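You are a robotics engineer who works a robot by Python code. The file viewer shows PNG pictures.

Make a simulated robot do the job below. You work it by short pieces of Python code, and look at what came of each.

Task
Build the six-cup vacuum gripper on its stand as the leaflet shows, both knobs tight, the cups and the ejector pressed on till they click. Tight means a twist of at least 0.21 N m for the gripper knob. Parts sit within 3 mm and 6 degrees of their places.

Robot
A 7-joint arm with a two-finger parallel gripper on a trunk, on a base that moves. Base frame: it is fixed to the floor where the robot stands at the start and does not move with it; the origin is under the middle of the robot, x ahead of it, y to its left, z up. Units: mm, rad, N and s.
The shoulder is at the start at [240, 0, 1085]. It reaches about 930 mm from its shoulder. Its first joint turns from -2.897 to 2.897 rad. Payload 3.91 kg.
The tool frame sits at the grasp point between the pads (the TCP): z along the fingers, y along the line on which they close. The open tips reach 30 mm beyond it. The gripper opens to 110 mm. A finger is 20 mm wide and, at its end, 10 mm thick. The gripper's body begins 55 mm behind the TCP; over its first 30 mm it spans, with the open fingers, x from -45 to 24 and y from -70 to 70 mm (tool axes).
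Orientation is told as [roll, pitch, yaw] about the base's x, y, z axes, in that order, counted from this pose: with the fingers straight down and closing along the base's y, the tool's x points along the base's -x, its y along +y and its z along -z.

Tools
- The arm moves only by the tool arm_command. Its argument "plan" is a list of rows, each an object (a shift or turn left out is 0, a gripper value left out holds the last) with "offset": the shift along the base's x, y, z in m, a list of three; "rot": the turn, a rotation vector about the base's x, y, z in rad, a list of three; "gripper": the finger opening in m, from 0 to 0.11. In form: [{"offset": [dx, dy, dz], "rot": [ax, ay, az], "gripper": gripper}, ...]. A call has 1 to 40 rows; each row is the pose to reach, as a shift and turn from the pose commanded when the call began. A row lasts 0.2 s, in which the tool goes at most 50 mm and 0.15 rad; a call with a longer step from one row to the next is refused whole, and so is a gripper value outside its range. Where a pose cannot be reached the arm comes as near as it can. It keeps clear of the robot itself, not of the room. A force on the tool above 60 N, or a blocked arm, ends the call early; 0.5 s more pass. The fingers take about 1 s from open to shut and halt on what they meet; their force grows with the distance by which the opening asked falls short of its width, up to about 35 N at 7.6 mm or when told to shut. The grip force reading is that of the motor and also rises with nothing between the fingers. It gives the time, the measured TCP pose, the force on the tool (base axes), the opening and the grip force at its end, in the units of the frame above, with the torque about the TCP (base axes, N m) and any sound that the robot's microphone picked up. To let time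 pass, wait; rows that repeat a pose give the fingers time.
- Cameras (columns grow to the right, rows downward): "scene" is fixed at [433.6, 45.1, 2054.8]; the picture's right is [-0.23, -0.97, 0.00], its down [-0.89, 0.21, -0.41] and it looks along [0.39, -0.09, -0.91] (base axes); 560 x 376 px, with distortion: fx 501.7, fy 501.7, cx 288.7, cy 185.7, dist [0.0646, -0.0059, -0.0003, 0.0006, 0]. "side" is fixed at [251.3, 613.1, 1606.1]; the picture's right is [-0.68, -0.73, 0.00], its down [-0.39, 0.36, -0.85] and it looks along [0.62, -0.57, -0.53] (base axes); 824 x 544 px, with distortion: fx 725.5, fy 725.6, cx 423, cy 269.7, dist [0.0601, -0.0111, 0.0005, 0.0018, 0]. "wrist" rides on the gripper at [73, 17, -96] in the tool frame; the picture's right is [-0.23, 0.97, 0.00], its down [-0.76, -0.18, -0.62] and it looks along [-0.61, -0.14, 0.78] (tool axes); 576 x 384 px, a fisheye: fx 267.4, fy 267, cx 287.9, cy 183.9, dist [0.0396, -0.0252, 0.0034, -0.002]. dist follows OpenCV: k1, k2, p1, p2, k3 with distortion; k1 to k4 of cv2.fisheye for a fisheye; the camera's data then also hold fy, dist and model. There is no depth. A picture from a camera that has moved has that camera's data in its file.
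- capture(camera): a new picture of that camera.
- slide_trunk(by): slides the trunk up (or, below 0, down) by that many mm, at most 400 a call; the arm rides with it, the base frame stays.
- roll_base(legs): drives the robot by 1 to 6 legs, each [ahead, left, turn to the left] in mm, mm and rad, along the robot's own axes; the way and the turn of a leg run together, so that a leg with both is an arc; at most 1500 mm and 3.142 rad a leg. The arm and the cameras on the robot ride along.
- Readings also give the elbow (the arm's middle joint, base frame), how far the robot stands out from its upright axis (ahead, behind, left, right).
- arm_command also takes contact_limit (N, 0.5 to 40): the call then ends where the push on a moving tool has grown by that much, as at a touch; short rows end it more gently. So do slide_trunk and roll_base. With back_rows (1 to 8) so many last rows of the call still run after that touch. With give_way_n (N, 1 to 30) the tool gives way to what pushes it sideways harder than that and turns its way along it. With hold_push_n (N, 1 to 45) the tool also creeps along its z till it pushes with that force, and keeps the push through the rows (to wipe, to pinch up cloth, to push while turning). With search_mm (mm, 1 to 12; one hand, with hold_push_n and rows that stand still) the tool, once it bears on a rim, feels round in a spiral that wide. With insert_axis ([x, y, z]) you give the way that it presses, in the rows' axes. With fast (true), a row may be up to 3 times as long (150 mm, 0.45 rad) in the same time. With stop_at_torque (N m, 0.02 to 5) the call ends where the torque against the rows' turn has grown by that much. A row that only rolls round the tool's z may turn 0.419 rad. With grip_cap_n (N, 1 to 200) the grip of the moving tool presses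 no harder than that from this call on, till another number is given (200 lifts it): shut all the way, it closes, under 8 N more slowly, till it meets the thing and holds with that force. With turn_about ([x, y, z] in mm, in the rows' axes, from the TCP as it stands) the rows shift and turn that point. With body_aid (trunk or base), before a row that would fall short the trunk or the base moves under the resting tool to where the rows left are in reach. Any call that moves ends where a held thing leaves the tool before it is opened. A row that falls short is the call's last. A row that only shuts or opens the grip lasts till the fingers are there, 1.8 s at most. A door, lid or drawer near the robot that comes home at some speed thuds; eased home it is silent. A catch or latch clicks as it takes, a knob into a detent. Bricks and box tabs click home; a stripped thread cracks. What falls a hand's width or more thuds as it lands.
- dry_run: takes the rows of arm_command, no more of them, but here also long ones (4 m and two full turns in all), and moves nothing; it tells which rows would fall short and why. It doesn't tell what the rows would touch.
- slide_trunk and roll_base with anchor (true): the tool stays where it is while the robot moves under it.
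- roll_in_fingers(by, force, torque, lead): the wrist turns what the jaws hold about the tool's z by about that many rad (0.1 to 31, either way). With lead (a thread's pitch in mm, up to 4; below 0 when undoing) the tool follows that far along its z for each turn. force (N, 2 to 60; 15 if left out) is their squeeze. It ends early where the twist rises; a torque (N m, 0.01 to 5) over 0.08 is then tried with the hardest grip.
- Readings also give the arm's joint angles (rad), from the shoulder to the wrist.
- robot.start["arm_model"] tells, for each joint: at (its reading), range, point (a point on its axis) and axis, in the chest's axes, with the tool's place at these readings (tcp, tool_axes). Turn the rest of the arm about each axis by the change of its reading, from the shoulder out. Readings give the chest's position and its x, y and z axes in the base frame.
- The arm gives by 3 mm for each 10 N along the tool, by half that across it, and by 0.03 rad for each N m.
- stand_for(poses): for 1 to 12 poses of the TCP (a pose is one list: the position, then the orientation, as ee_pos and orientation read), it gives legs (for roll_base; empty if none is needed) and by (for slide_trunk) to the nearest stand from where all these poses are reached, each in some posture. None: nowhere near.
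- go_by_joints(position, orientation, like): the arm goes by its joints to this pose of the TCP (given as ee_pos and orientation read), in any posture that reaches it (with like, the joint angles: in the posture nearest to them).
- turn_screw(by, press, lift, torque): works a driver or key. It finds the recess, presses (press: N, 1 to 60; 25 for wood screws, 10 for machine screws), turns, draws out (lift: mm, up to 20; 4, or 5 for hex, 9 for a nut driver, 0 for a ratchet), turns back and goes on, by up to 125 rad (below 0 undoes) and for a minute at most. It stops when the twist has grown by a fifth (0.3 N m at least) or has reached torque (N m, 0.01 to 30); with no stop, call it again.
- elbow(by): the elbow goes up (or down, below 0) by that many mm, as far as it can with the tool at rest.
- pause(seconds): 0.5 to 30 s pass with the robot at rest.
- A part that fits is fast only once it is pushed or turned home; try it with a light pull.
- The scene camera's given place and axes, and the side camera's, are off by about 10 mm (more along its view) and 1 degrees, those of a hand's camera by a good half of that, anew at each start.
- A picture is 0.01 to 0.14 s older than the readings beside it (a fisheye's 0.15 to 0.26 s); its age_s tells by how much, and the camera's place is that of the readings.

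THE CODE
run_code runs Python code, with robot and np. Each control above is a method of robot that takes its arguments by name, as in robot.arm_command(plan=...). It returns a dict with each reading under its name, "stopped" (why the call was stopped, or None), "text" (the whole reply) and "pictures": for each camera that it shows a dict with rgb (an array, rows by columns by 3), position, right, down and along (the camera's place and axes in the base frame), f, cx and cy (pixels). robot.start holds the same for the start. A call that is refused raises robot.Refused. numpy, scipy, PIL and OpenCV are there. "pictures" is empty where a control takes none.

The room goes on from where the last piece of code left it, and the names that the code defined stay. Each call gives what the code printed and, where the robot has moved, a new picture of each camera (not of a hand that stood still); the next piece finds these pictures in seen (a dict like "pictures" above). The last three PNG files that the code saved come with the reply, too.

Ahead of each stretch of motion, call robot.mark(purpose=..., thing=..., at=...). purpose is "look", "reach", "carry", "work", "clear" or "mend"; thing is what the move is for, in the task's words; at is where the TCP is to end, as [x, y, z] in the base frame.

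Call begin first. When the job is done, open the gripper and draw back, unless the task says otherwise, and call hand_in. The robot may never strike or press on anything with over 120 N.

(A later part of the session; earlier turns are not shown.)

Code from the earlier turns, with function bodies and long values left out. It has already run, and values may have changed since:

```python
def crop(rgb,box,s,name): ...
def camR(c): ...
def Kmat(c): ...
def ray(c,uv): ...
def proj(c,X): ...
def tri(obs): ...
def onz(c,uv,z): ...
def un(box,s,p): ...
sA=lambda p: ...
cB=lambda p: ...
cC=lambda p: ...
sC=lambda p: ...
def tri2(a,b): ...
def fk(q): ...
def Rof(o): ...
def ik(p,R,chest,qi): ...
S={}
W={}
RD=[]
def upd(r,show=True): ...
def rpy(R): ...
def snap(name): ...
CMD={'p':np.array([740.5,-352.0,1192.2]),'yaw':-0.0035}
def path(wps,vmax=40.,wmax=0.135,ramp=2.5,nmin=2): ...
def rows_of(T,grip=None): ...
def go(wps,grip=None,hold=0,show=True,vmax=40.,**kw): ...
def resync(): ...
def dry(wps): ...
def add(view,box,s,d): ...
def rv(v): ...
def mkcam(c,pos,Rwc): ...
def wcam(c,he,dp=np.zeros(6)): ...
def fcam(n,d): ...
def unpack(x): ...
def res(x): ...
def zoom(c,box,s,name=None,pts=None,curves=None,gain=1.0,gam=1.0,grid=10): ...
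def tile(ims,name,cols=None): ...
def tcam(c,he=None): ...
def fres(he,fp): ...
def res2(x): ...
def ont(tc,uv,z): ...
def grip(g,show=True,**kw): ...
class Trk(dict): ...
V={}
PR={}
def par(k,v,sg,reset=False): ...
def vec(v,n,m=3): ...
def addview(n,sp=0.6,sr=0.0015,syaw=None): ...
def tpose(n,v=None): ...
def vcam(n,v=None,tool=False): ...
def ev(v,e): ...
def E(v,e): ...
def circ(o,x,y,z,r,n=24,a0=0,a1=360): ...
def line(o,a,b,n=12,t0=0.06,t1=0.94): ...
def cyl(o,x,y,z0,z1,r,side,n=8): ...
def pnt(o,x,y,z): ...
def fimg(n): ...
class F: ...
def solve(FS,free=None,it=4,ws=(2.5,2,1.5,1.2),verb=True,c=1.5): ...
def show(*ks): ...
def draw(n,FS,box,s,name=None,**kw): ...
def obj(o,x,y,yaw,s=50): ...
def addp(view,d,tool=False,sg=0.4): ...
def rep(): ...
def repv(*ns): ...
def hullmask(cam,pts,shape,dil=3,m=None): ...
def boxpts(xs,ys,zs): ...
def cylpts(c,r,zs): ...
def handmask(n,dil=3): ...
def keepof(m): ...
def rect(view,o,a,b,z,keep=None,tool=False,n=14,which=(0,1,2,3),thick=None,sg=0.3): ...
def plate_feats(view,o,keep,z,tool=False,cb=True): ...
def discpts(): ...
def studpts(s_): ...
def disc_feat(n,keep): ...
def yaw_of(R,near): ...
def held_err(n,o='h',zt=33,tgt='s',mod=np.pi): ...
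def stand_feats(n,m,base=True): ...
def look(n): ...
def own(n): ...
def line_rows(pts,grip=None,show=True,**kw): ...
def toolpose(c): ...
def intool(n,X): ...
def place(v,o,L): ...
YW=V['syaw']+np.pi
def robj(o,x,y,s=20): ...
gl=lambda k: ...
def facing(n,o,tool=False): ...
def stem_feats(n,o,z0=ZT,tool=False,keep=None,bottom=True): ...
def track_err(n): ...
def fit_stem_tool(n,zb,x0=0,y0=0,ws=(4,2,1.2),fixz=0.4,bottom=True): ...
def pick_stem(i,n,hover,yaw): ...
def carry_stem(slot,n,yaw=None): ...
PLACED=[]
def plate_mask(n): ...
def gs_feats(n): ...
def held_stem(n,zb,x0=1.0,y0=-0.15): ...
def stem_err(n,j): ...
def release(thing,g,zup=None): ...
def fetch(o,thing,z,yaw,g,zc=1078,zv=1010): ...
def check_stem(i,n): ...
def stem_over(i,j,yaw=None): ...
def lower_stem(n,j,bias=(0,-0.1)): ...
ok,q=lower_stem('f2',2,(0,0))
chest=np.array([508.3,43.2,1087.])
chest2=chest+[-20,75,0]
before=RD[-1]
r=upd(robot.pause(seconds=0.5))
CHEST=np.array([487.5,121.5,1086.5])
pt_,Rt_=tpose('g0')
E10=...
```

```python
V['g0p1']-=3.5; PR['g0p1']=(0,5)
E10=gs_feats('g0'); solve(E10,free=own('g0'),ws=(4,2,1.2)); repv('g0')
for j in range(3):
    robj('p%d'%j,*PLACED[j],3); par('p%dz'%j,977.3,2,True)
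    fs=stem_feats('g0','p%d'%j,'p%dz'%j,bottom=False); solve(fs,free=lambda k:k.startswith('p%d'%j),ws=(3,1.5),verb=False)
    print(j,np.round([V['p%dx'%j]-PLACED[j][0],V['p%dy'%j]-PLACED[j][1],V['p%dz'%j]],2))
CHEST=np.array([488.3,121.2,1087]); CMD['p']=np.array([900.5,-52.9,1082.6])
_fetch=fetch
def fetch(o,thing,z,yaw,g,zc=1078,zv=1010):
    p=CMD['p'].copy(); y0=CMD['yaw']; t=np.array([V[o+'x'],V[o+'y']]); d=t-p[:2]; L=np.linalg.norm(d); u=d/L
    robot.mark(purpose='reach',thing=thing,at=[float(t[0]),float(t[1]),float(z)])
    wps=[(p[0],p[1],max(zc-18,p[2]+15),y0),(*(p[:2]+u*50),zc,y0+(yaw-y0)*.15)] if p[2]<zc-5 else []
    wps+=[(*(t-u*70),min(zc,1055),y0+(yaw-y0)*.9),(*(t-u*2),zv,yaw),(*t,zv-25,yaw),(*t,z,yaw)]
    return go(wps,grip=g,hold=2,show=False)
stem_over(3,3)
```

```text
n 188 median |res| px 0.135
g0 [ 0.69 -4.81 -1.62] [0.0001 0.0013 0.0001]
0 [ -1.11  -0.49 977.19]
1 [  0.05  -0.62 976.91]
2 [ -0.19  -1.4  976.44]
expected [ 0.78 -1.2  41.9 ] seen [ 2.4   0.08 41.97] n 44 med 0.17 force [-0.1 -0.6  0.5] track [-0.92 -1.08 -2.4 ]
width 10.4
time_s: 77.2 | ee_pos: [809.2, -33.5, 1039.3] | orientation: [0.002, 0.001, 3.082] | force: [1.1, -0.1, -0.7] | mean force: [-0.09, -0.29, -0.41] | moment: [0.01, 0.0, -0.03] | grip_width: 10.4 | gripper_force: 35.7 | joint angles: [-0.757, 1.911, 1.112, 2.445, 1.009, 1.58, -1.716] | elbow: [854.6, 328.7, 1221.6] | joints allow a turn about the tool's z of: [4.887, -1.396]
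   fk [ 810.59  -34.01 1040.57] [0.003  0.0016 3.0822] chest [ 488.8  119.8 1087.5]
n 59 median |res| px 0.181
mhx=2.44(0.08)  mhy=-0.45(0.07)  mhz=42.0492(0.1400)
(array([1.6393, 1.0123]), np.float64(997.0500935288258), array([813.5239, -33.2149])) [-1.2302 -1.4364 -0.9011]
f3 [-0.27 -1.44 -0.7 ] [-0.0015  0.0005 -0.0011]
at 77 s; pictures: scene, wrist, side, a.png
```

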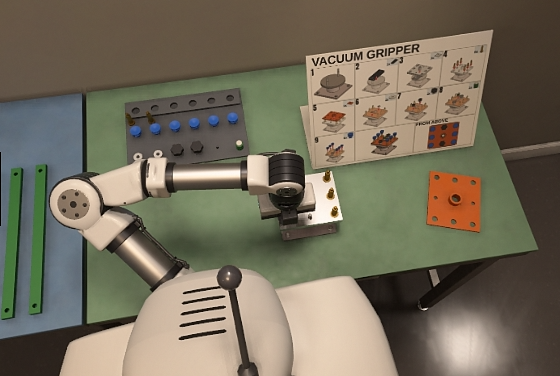

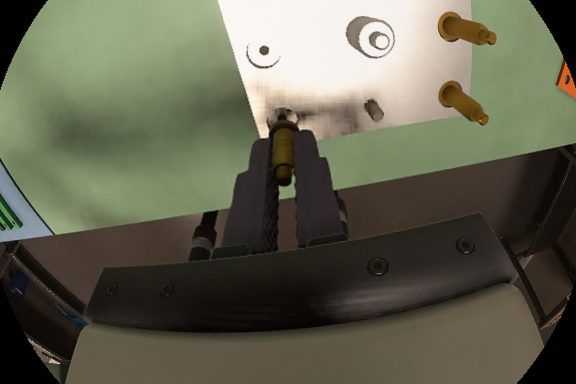

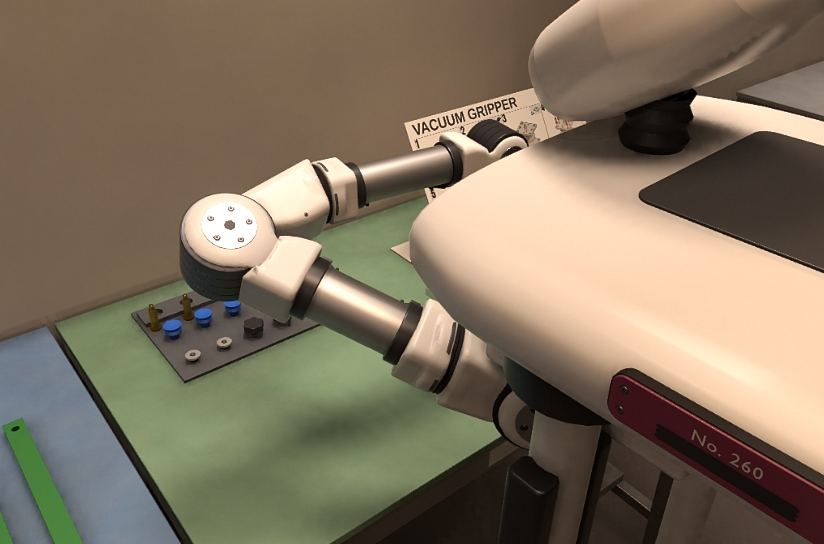

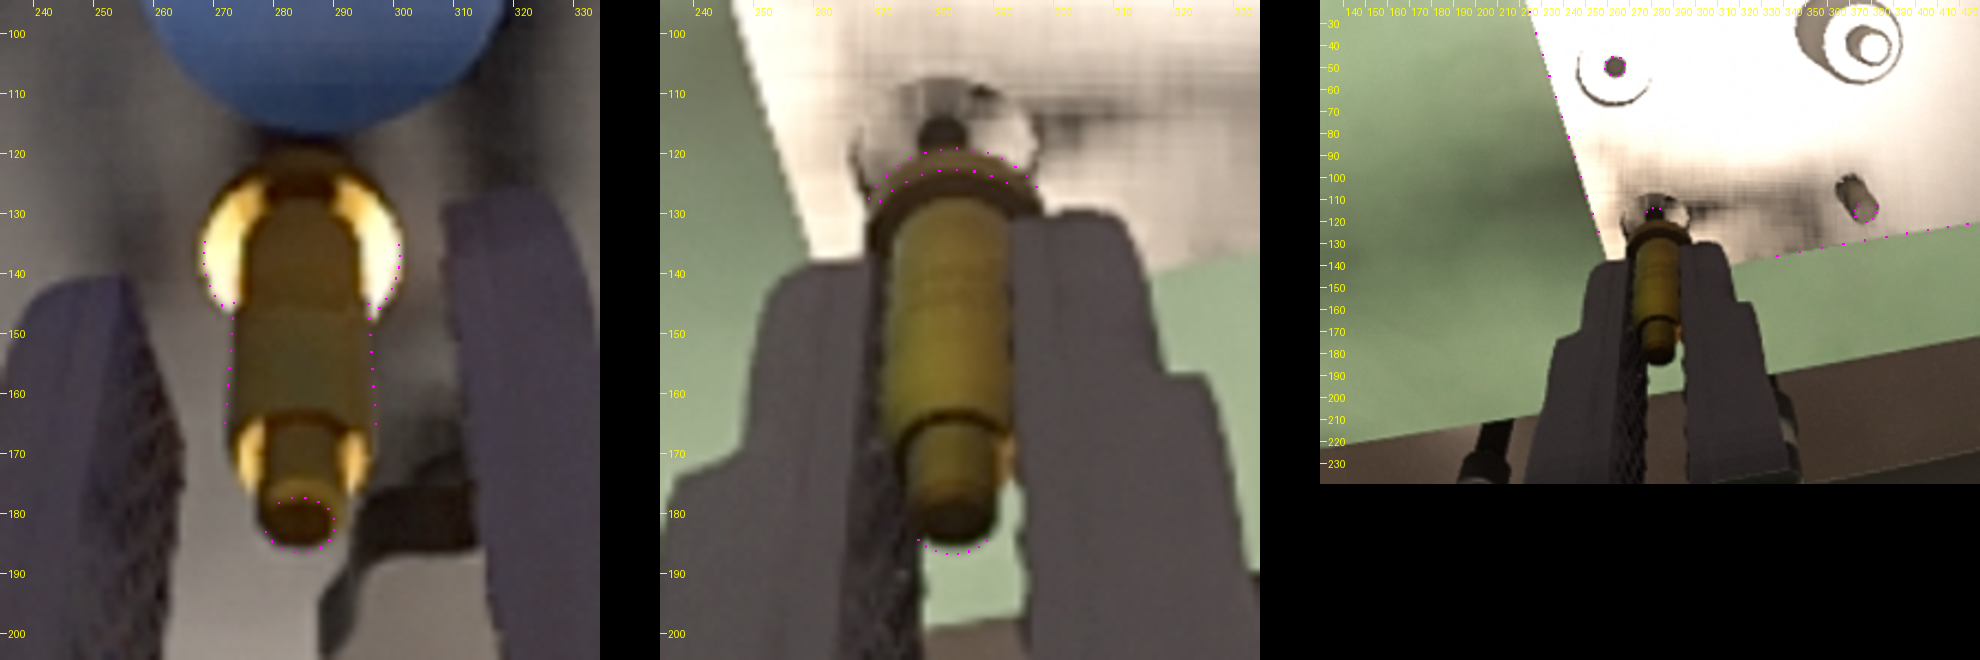

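```python
_gs=gs_feats
def gs_feats(n):
    out=_gs(n); kh=keepof(hullmask(vcam(n,tool=True),cylpts((0.5,0),10,(44,36)),(384,576),2,handmask(n)))
    out+=[F(n,circ('gs',0,0,'gsz+gnh','gnt',12),'posttip',keep=kh,thr=0.05)]
    out+=[F(n,cyl('gs',0,0,'gsz+3','gsz+18','gpr',s_,6),'post',keep=kh,thr=0.05) for s_ in (-1,1) if np.linalg.norm(vcam(n)['position'][:2]-[V['gsx'],V['gsy']])>50]
    return out
par('gnt',3.2,0.5,True)
VS=['d3','d4','f1','f2','f3']
EG=[f for n in VS for f in gs_feats(n)]
solve(EG,free=lambda k:any(own(n)(k) for n in VS) or k.startswith('gs') or k in('cbr','gnt','gnh'),ws=(1.5,1.2),it=3)
show('gsx','gsy','gsyaw','gsz','cbr','gnt','gnh'); repv(*VS); print(stem_err('f3',3))
ok,q=lower_stem('f3',3,(0,0)); print(ok)
```

```text
n 913 median |res| px 0.103
gsx=854.31(0.05)  gsy=-91.51(0.06)  gsyaw=-0.0646(0.0005)  gsz=982.82(0.10)  cbr=9.38(0.04)  gnt=2.90(0.02)  gnh=31.66(0.08)
d3 [-0.07  0.06  0.2 ] [-0.0003 -0.0009  0.0011]
d4 [ 0.17 -0.11  0.19] [-0.0003 -0.0008  0.0008]
f1 [ 0.15 -0.09 -1.21] [ 0.0005 -0.      0.0004]
f2 [-0.01 -0.1  -0.41] [-0.001   0.0007  0.0006]
f3 [-0.15 -1.2  -0.7 ] [-0.001   0.0015 -0.0005]
(array([1.5805, 1.0903]), np.float64(997.048705260059), array([813.5445, -32.8704]))
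corr [1.58 1.09] floor at cmd z 1019.9
z 1020.1 force [0.  0.2 2.6] None
True
at 79 s; pictures: scene, wrist, side
```

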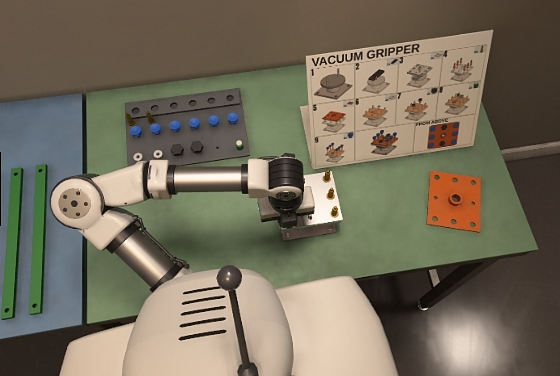

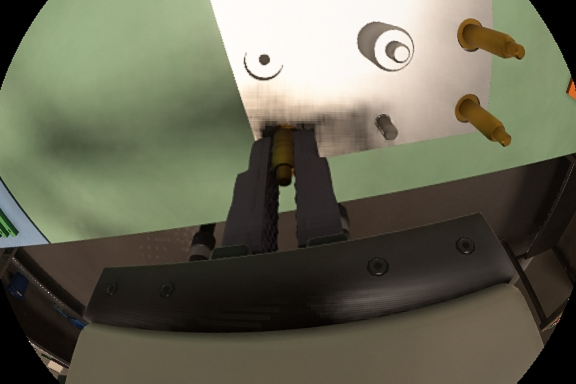

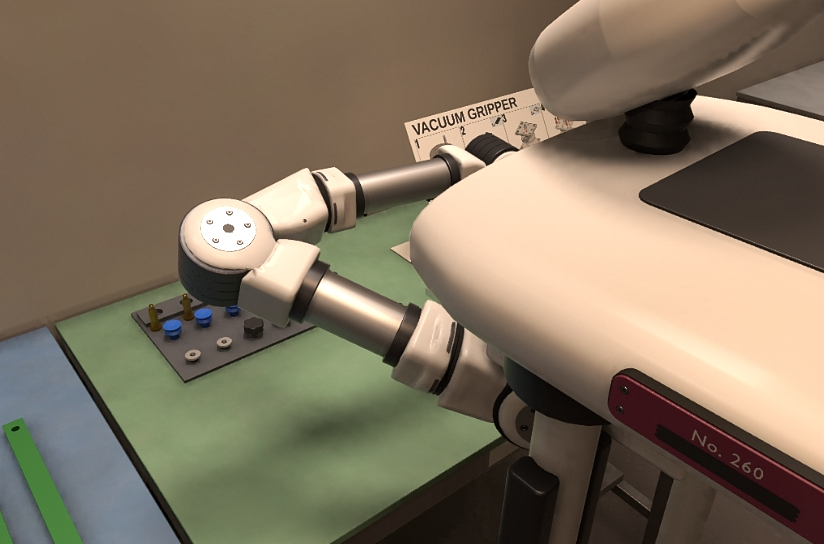

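```python
release('stem',26); PLACED.append(q)
CMD['p']+=np.array([-1.0,-1.1,-0.7]); CHEST=np.array([488.2,120.4,1087])
stem_over(2,4,3.0)
```

```text
expected [-0.72  1.48 43.89] seen [ 0.45  0.19 43.89] n 46 med 0.18 force [0.  0.6 0. ] track [ 0.82  1.52 -0.42]
width 10.7
time_s: 88.8 | ee_pos: [858.4, -34.8, 1040.1] | orientation: [0.002, 0.0, 3.081] | force: [0.6, 0.2, 0.2] | mean force: [0.19, -0.39, -0.76] | moment: [0.03, 0.02, 0.01] | grip_width: 10.7 | gripper_force: 34.7 | joint angles: [-0.77, 1.932, 1.194, 2.33, 1.052, 1.578, -1.574] | elbow: [851.3, 326.7, 1224.5] | joints allow a turn about the tool's z of: [4.712, -1.571]
   fk [ 857.33  -33.56 1040.45] [-0.0008 -0.0028  3.0805] chest [ 488.3  121.  1086.3]
n 101 median |res| px 0.171
mhx=-0.23(0.08)  mhy=-0.20(0.07)  mhz=43.9549(0.1286)
(array([ 0.8467, -0.8074]), np.float64(995.3695900469515), array([857.919 , -35.7392])) [ 0.4483  0.392  -0.6759]
f4 [-0.31 -0.59 -1.12] [-0.002   0.0004  0.0009]
at 89 s; pictures: scene, wrist, side, a.png
```

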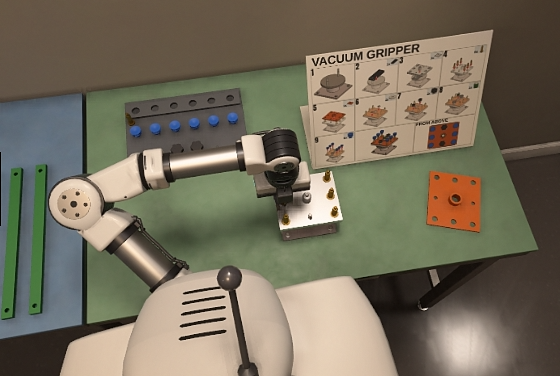

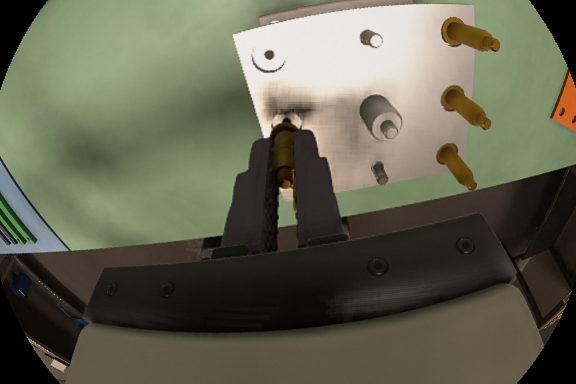

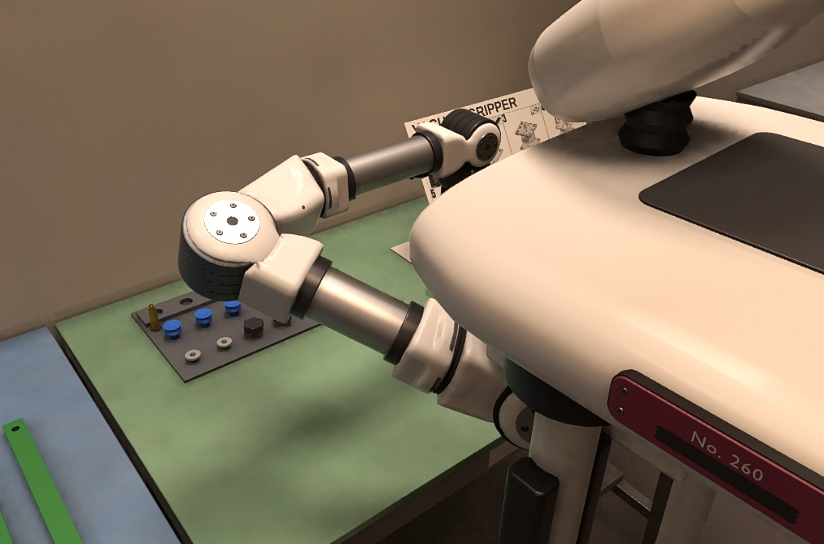

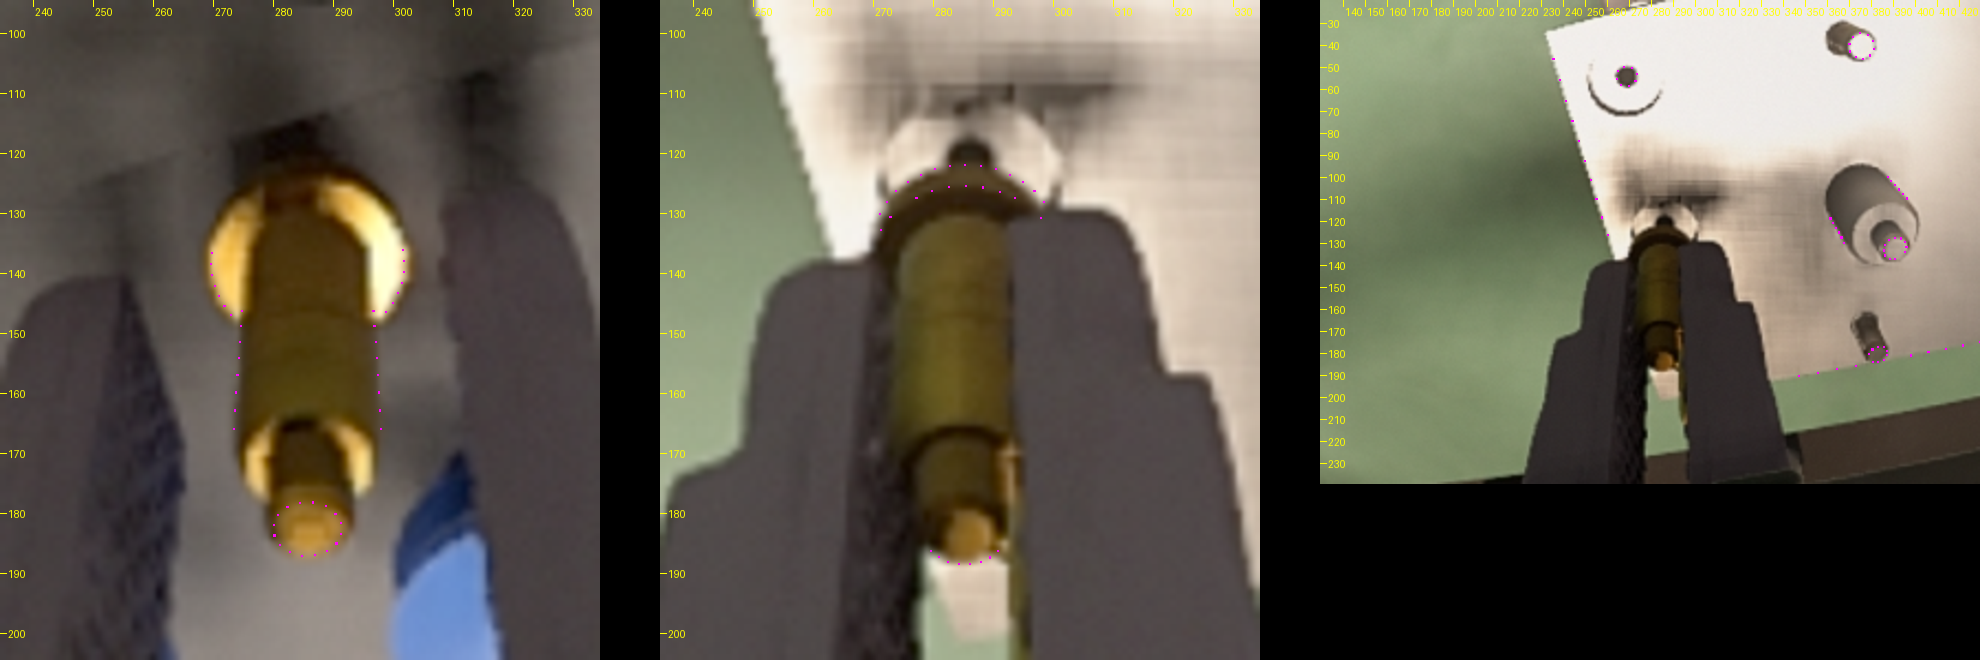

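```python
ok,q=lower_stem('f4',4,(0,0)); print(ok)
if ok:
    release('stem',26); PLACED.append(q); stem_over(1,5,2.8)
```

```text
corr [ 0.85 -0.81] floor at cmd z 1021.6
z 1021.1 force [-0.1  1.  -0.5] None
True
expected [ 0.03  1.39 45.21] seen [ 0.06 -0.09 45.14] n 41 med 0.16 force [ 0.5  0.2 -0.4] track [0.37 1.4  0.9 ]
width 10.7
time_s: 100.4 | ee_pos: [900.8, -39.5, 1040.5] | orientation: [0.005, 0.001, 3.078] | force: [0.0, 0.2, -0.1] | mean force: [-0.19, -0.34, -0.46] | moment: [-0.02, -0.01, 0.04] | grip_width: 10.7 | gripper_force: 35.6 | joint angles: [-0.752, 1.943, 1.264, 2.215, 1.094, 1.573, -1.463] | elbow: [854.4, 321.8, 1225.0] | joints allow a turn about the tool's z of: [4.538, -1.571]
   fk [ 901.66  -37.51 1040.56] [0.0042 0.0014 3.078 ] chest [ 488.4  121.  1086.1]
n 132 median |res| px 0.166
mhx=-0.09(0.08)  mhy=-0.64(0.08)  mhz=45.1024(0.1362)
(array([ 1.5286, -0.1889]), np.float64(994.6567018398023), array([902.2935, -38.6079])) [-0.901  -0.4444 -0.2375]
f5 [-0.42 -0.36 -0.83] [-0.002   0.0013  0.0002]
at 100 s; pictures: scene, wrist, side, a.png
```

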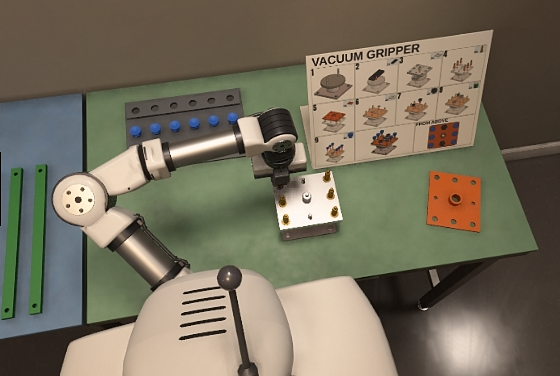

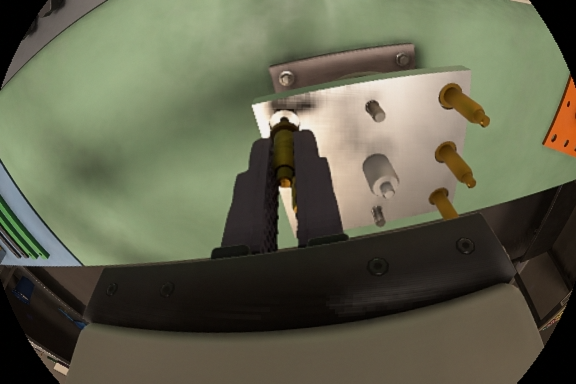

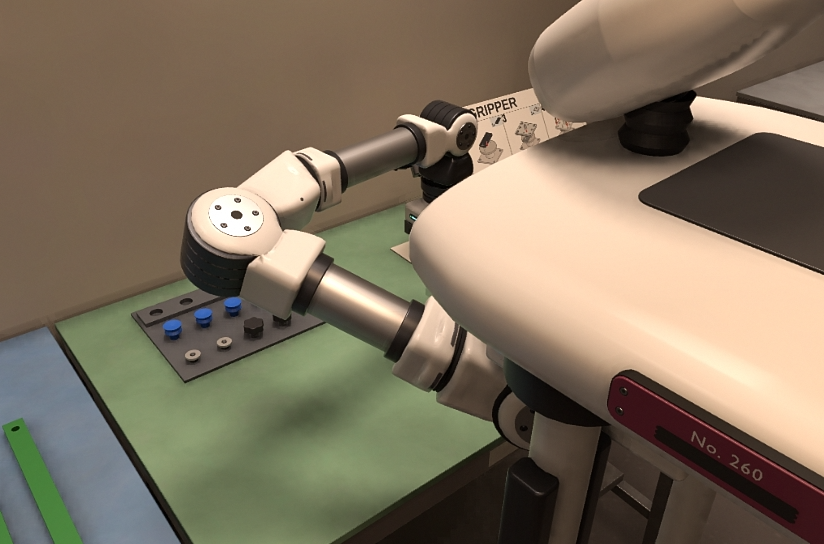

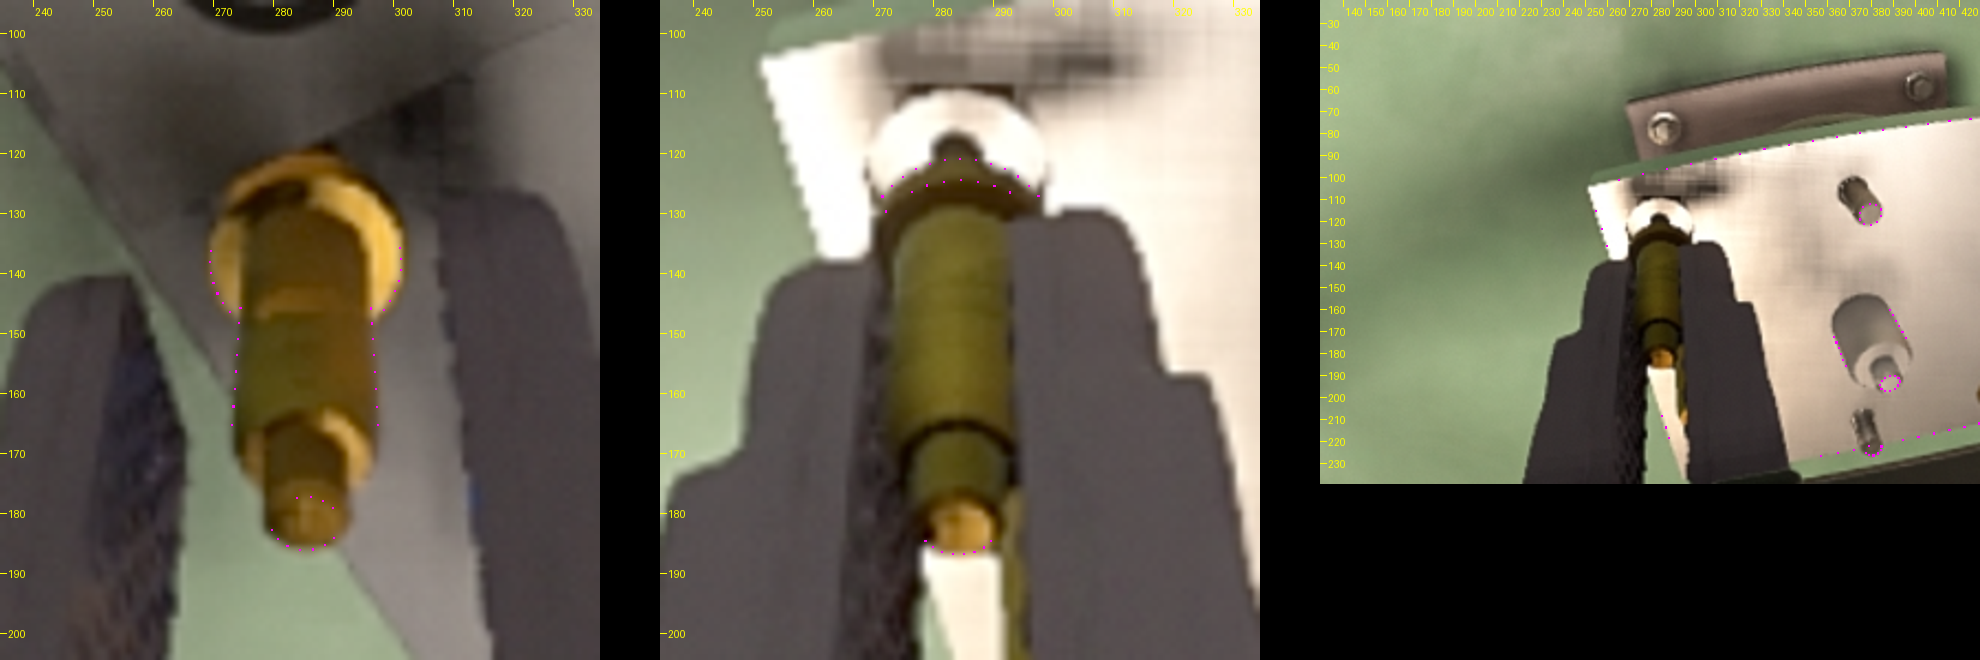

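```python
ok,q=lower_stem('f5',5,(-0.1,0)); print(ok)
if ok:
    release('stem',30); PLACED.append(q)
    robot.mark(purpose='reach',thing='orange plate',at=[V['ox'],V['oy'],937])
    go([(CMD['p'][0],CMD['p'][1],1062,YW),(890,-65,1080,3.05),(872,-125,1084,3.0)],grip=56,hold=2)
    look('h1'); E11=gs_feats('h1'); solve(E11,free=own('h1'),ws=(3,2,1.2)); repv('h1')
    for j in range(6):
        robj('p%d'%j,*PLACED[j],3); par('p%dz'%j,977,2,True)
        fs=stem_feats('h1','p%d'%j,'p%dz'%j,bottom=False,keep=keepof(handmask('h1',1))); solve(fs,free=lambda k:k.startswith('p%d'%j),ws=(3,1.5),verb=False); E11+=fs
        print(j,np.round([V['p%dx'%j]-PLACED[j][0],V['p%dy'%j]-PLACED[j][1],V['p%dz'%j]],2))
    draw('h1',E11,(110,10,390,230),5,'a.png')
```

```text
corr [ 1.53 -0.19] floor at cmd z 1022.3
STOPPED stopped in row 8: the force on the tool changed by as much as was asked; the commanded pose now lies on the row's line, as far along as the tool got
z 1026.6 force [-0.6  1.1  1.7] None
False
at 103 s; pictures: scene, wrist, side
```

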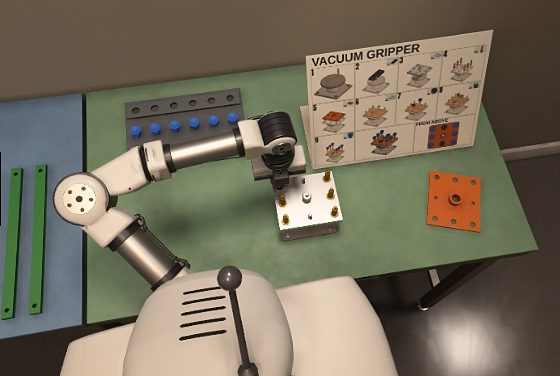

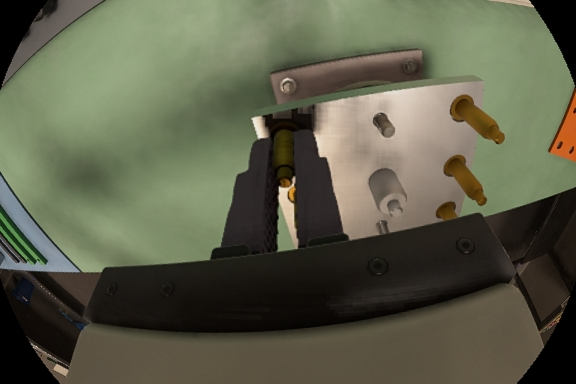

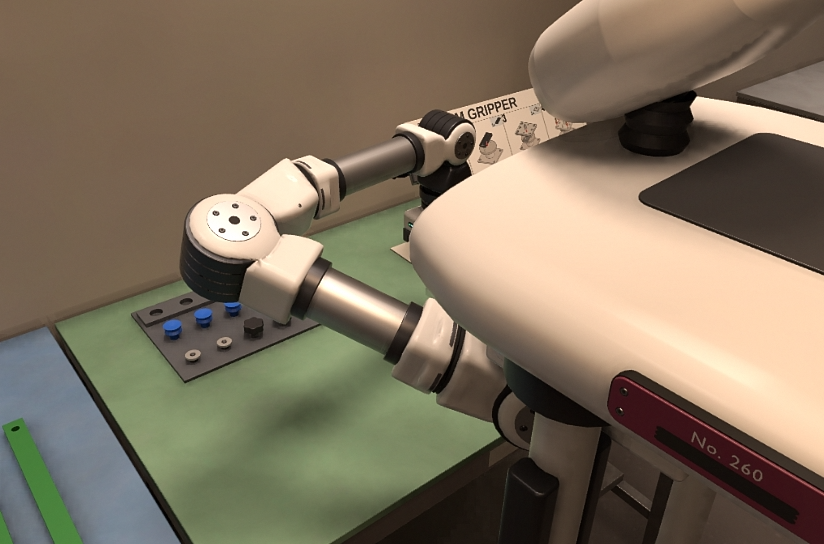

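```python
look('f5b'); E9=gs_feats('f5b'); solve(E9,free=own('f5b'),ws=(3,2,1.2)); repv('f5b')
fs=held_stem('f5b',45.1,-0.1); show('mhx','mhy','mhz'); print(stem_err('f5b',5),tpose('f5b')[0],rpy(tpose('f5b')[1]),CMD)
rim=F('f5b',circ('gs','cbx','cby','gsz','cbr',40))
tile([draw('f5b',fs+[rim],(250,100,320,195),9,gam=0.6),zoom(W['f5b'],(250,100,320,195),9,gam=0.45),zoom(W['f5'],(250,100,320,195),9,gam=0.45)],'a.png')
draw('f5b',E9,(240,40,520,240),5,'b.png')
```

```text
n 91 median |res| px 0.153
f5b [ 0.14 -0.09 -0.99] [-0.0011 -0.0004  0.001 ]
mhx=-0.05(0.08)  mhy=-0.53(0.06)  mhz=44.8865(0.1323)
(array([-1.1313, -0.5038]), np.float64(980.7564356347782), array([902.2935, -38.6079])) [ 903.3628  -38.3271 1025.6455] [0.0068 0.0022 3.0781] {'p': array([ 903.1639,  -38.4968, 1026.7493]), 'yaw': 3.078104546470147}
at 103 s; pictures: a.png, b.png
```

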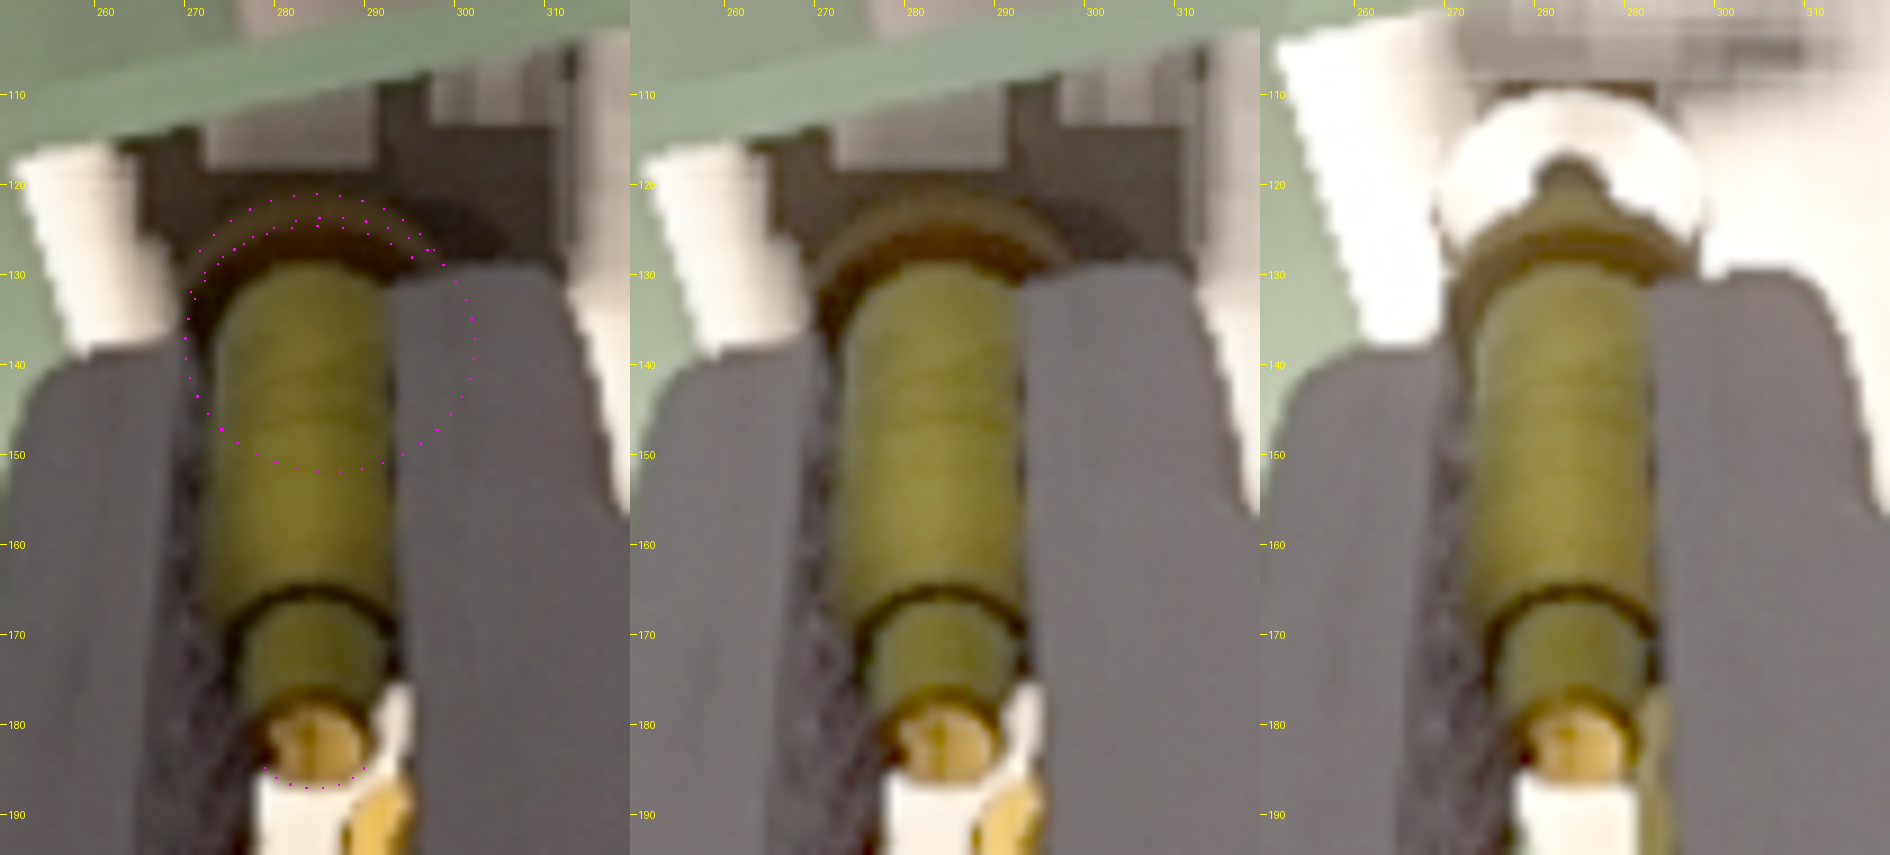

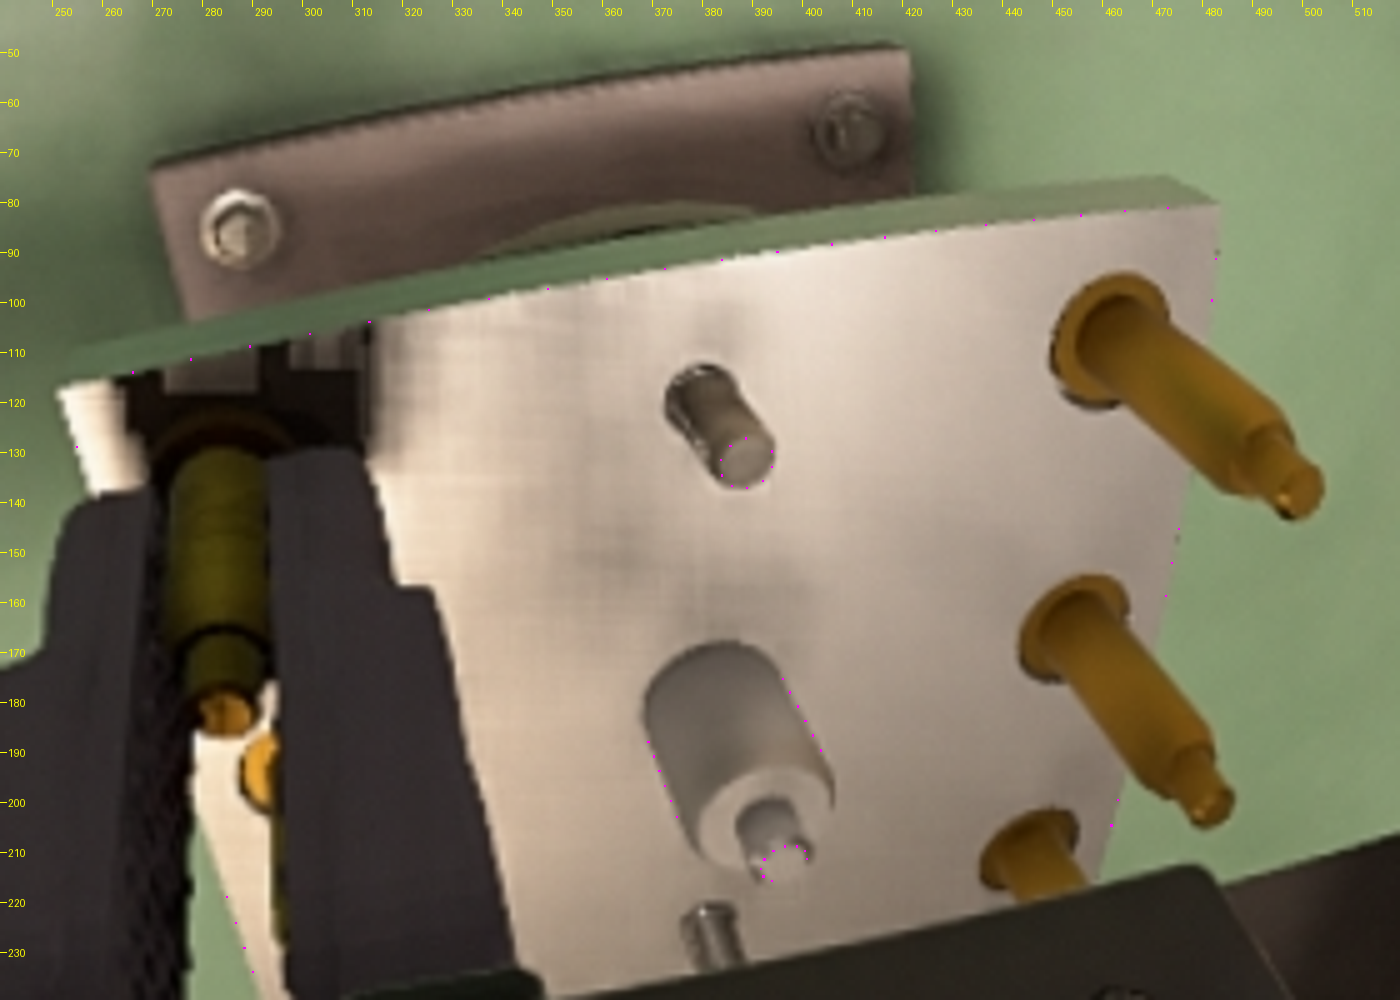

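```python
robot.mark(purpose='mend',thing='stem',at=[902,-38.8,1022])
x,y=CMD['p'][0]-1.5,CMD['p'][1]-0.55
r=line_rows([(x+.7,y+.3,1028.2,YW),(x,y,1028.5,YW),(x,y,1027.5,YW),(x,y,1026,YW),(x,y,1024.5,YW),(x,y,1023,YW),(x,y,1022,YW),(x,y,1022,YW)],contact_limit=5)
if r['stopped']: CMD['p'][:2]=x,y; CMD['yaw']=YW
look('f5c'); E9=gs_feats('f5c'); solve(E9,free=own('f5c'),ws=(3,2,1.2)); repv('f5c'); print(stem_err('f5c',5))
zoom(W['f5c'],(250,100,320,195),8,'a.png',gam=0.5)
```

```text
time_s: 104.3 | ee_pos: [901.5, -38.5, 1021.8] | orientation: [0.005, 0.001, 3.078] | force: [-0.1, 0.5, -0.5] | moment: [0.02, 0.0, -0.03] | grip_width: 10.7 | gripper_force: 34.8 | joint angles: [-0.745, 1.916, 1.302, 2.239, 1.138, 1.552, -1.477] | elbow: [859.6, 321.5, 1217.0] | joints allow a turn about the tool's z of: [4.538, -1.571]
   fk [ 901.48  -38.02 1021.59] [0.0052 0.0018 3.0767] chest [ 488.3  121.  1085.9]
n 84 median |res| px 0.164
f5c [-0.33 -0.19 -0.28] [-0.002  -0.0001  0.0016]
(array([ 1.0085, -0.0688]), np.float64(976.409332690848), array([902.2935, -38.6079]))
at 104 s; pictures: scene, wrist, side, a.png
```

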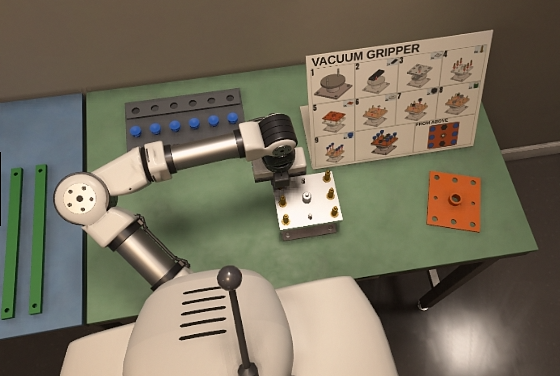

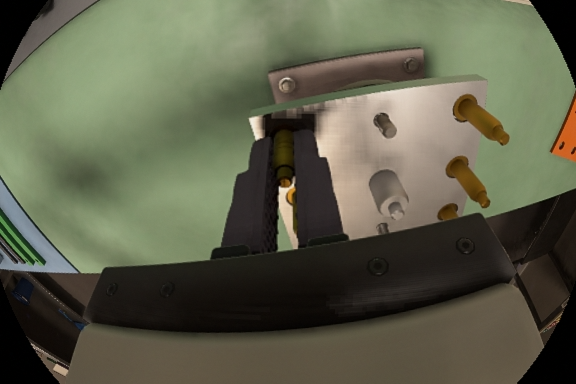

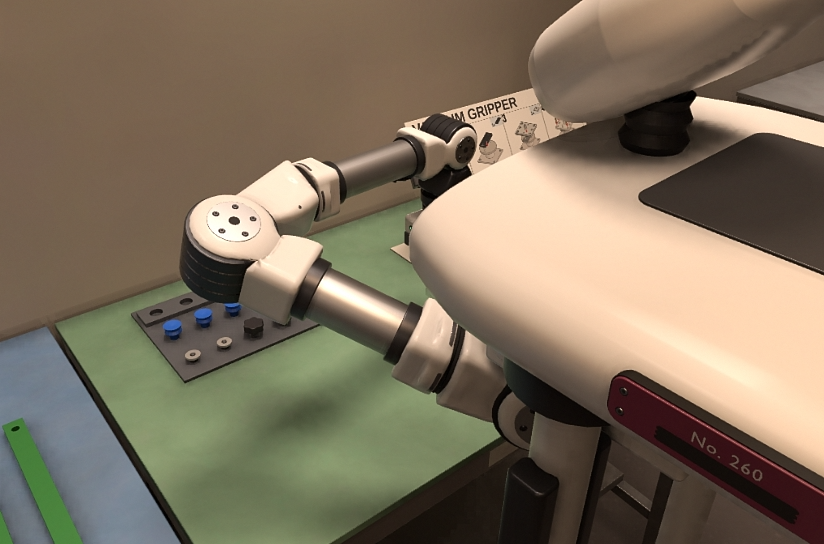

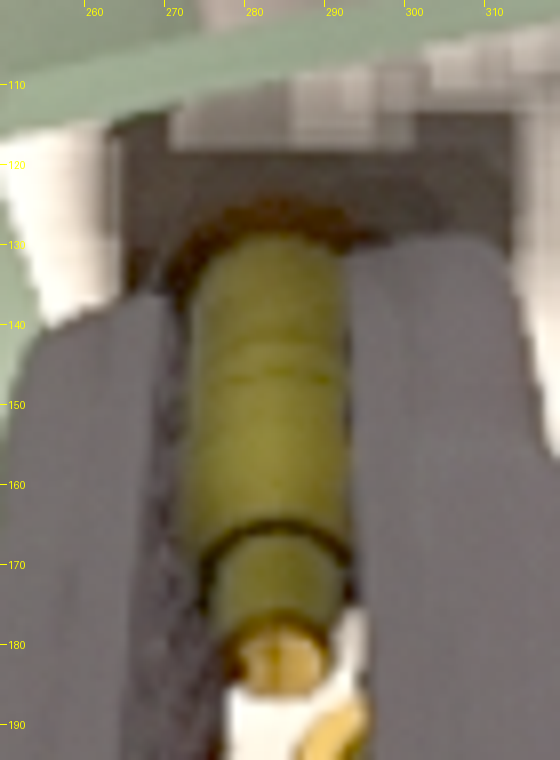

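```python
release('stem',30); PLACED.append(q)
robot.mark(purpose='reach',thing='orange plate',at=[V['ox'],V['oy'],937])
go([(CMD['p'][0],CMD['p'][1],1062,YW),(890,-65,1080,3.05),(872,-125,1084,3.0)],grip=[None,None,None,None,50,50,50,50,50,50,50,50,50,50],hold=2)
look('h1'); E11=gs_feats('h1'); solve(E11,free=own('h1'),ws=(3,2,1.2)); repv('h1')
for j in range(6):
    robj('p%d'%j,*PLACED[j],3); par('p%dz'%j,977,2,True)
    fs=stem_feats('h1','p%d'%j,'p%dz'%j,bottom=False,keep=keepof(handmask('h1',1))); solve(fs,free=lambda k:k.startswith('p%d'%j),ws=(3,1.5),verb=False); E11+=fs
    print(j,np.round([V['p%dx'%j]-PLACED[j][0],V['p%dy'%j]-PLACED[j][1],V['p%dz'%j]],2))
draw('h1',E11,(110,10,390,230),5,'a.png')
```

```text
time_s: 107.0 | ee_pos: [872.3, -124.4, 1083.8] | orientation: [0.004, 0.002, 3.005] | force: [0.8, 0.4, -0.3] | mean force: [0.34, 0.07, -0.22] | moment: [0.05, 0.0, -0.01] | grip_width: 49.2 | gripper_force: 0.0 | joint angles: [-0.443, 1.936, 1.192, 2.079, 1.07, 1.695, -1.609] | elbow: [901.3, 232.3, 1224.9] | joints allow a turn about the tool's z of: [4.712, -1.396]
   fk [ 872.77 -125.1  1083.05] [0.0043 0.0044 3.0074] chest [ 488.6  119.8 1084.2]
n 163 median |res| px 0.127
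h1 [-0.31 -0.41 -0.02] [-0.0024 -0.0005  0.0021]
0 [ -1.17   0.99 976.16]
1 [ -0.07   0.6  977.62]
2 [ -0.13  -0.19 976.26]
3 [  0.   0. 977.]
4 [  0.38  -0.5  978.07]
5 [  0.08   0.98 976.49]
at 107 s; pictures: scene, wrist, side, a.png
```

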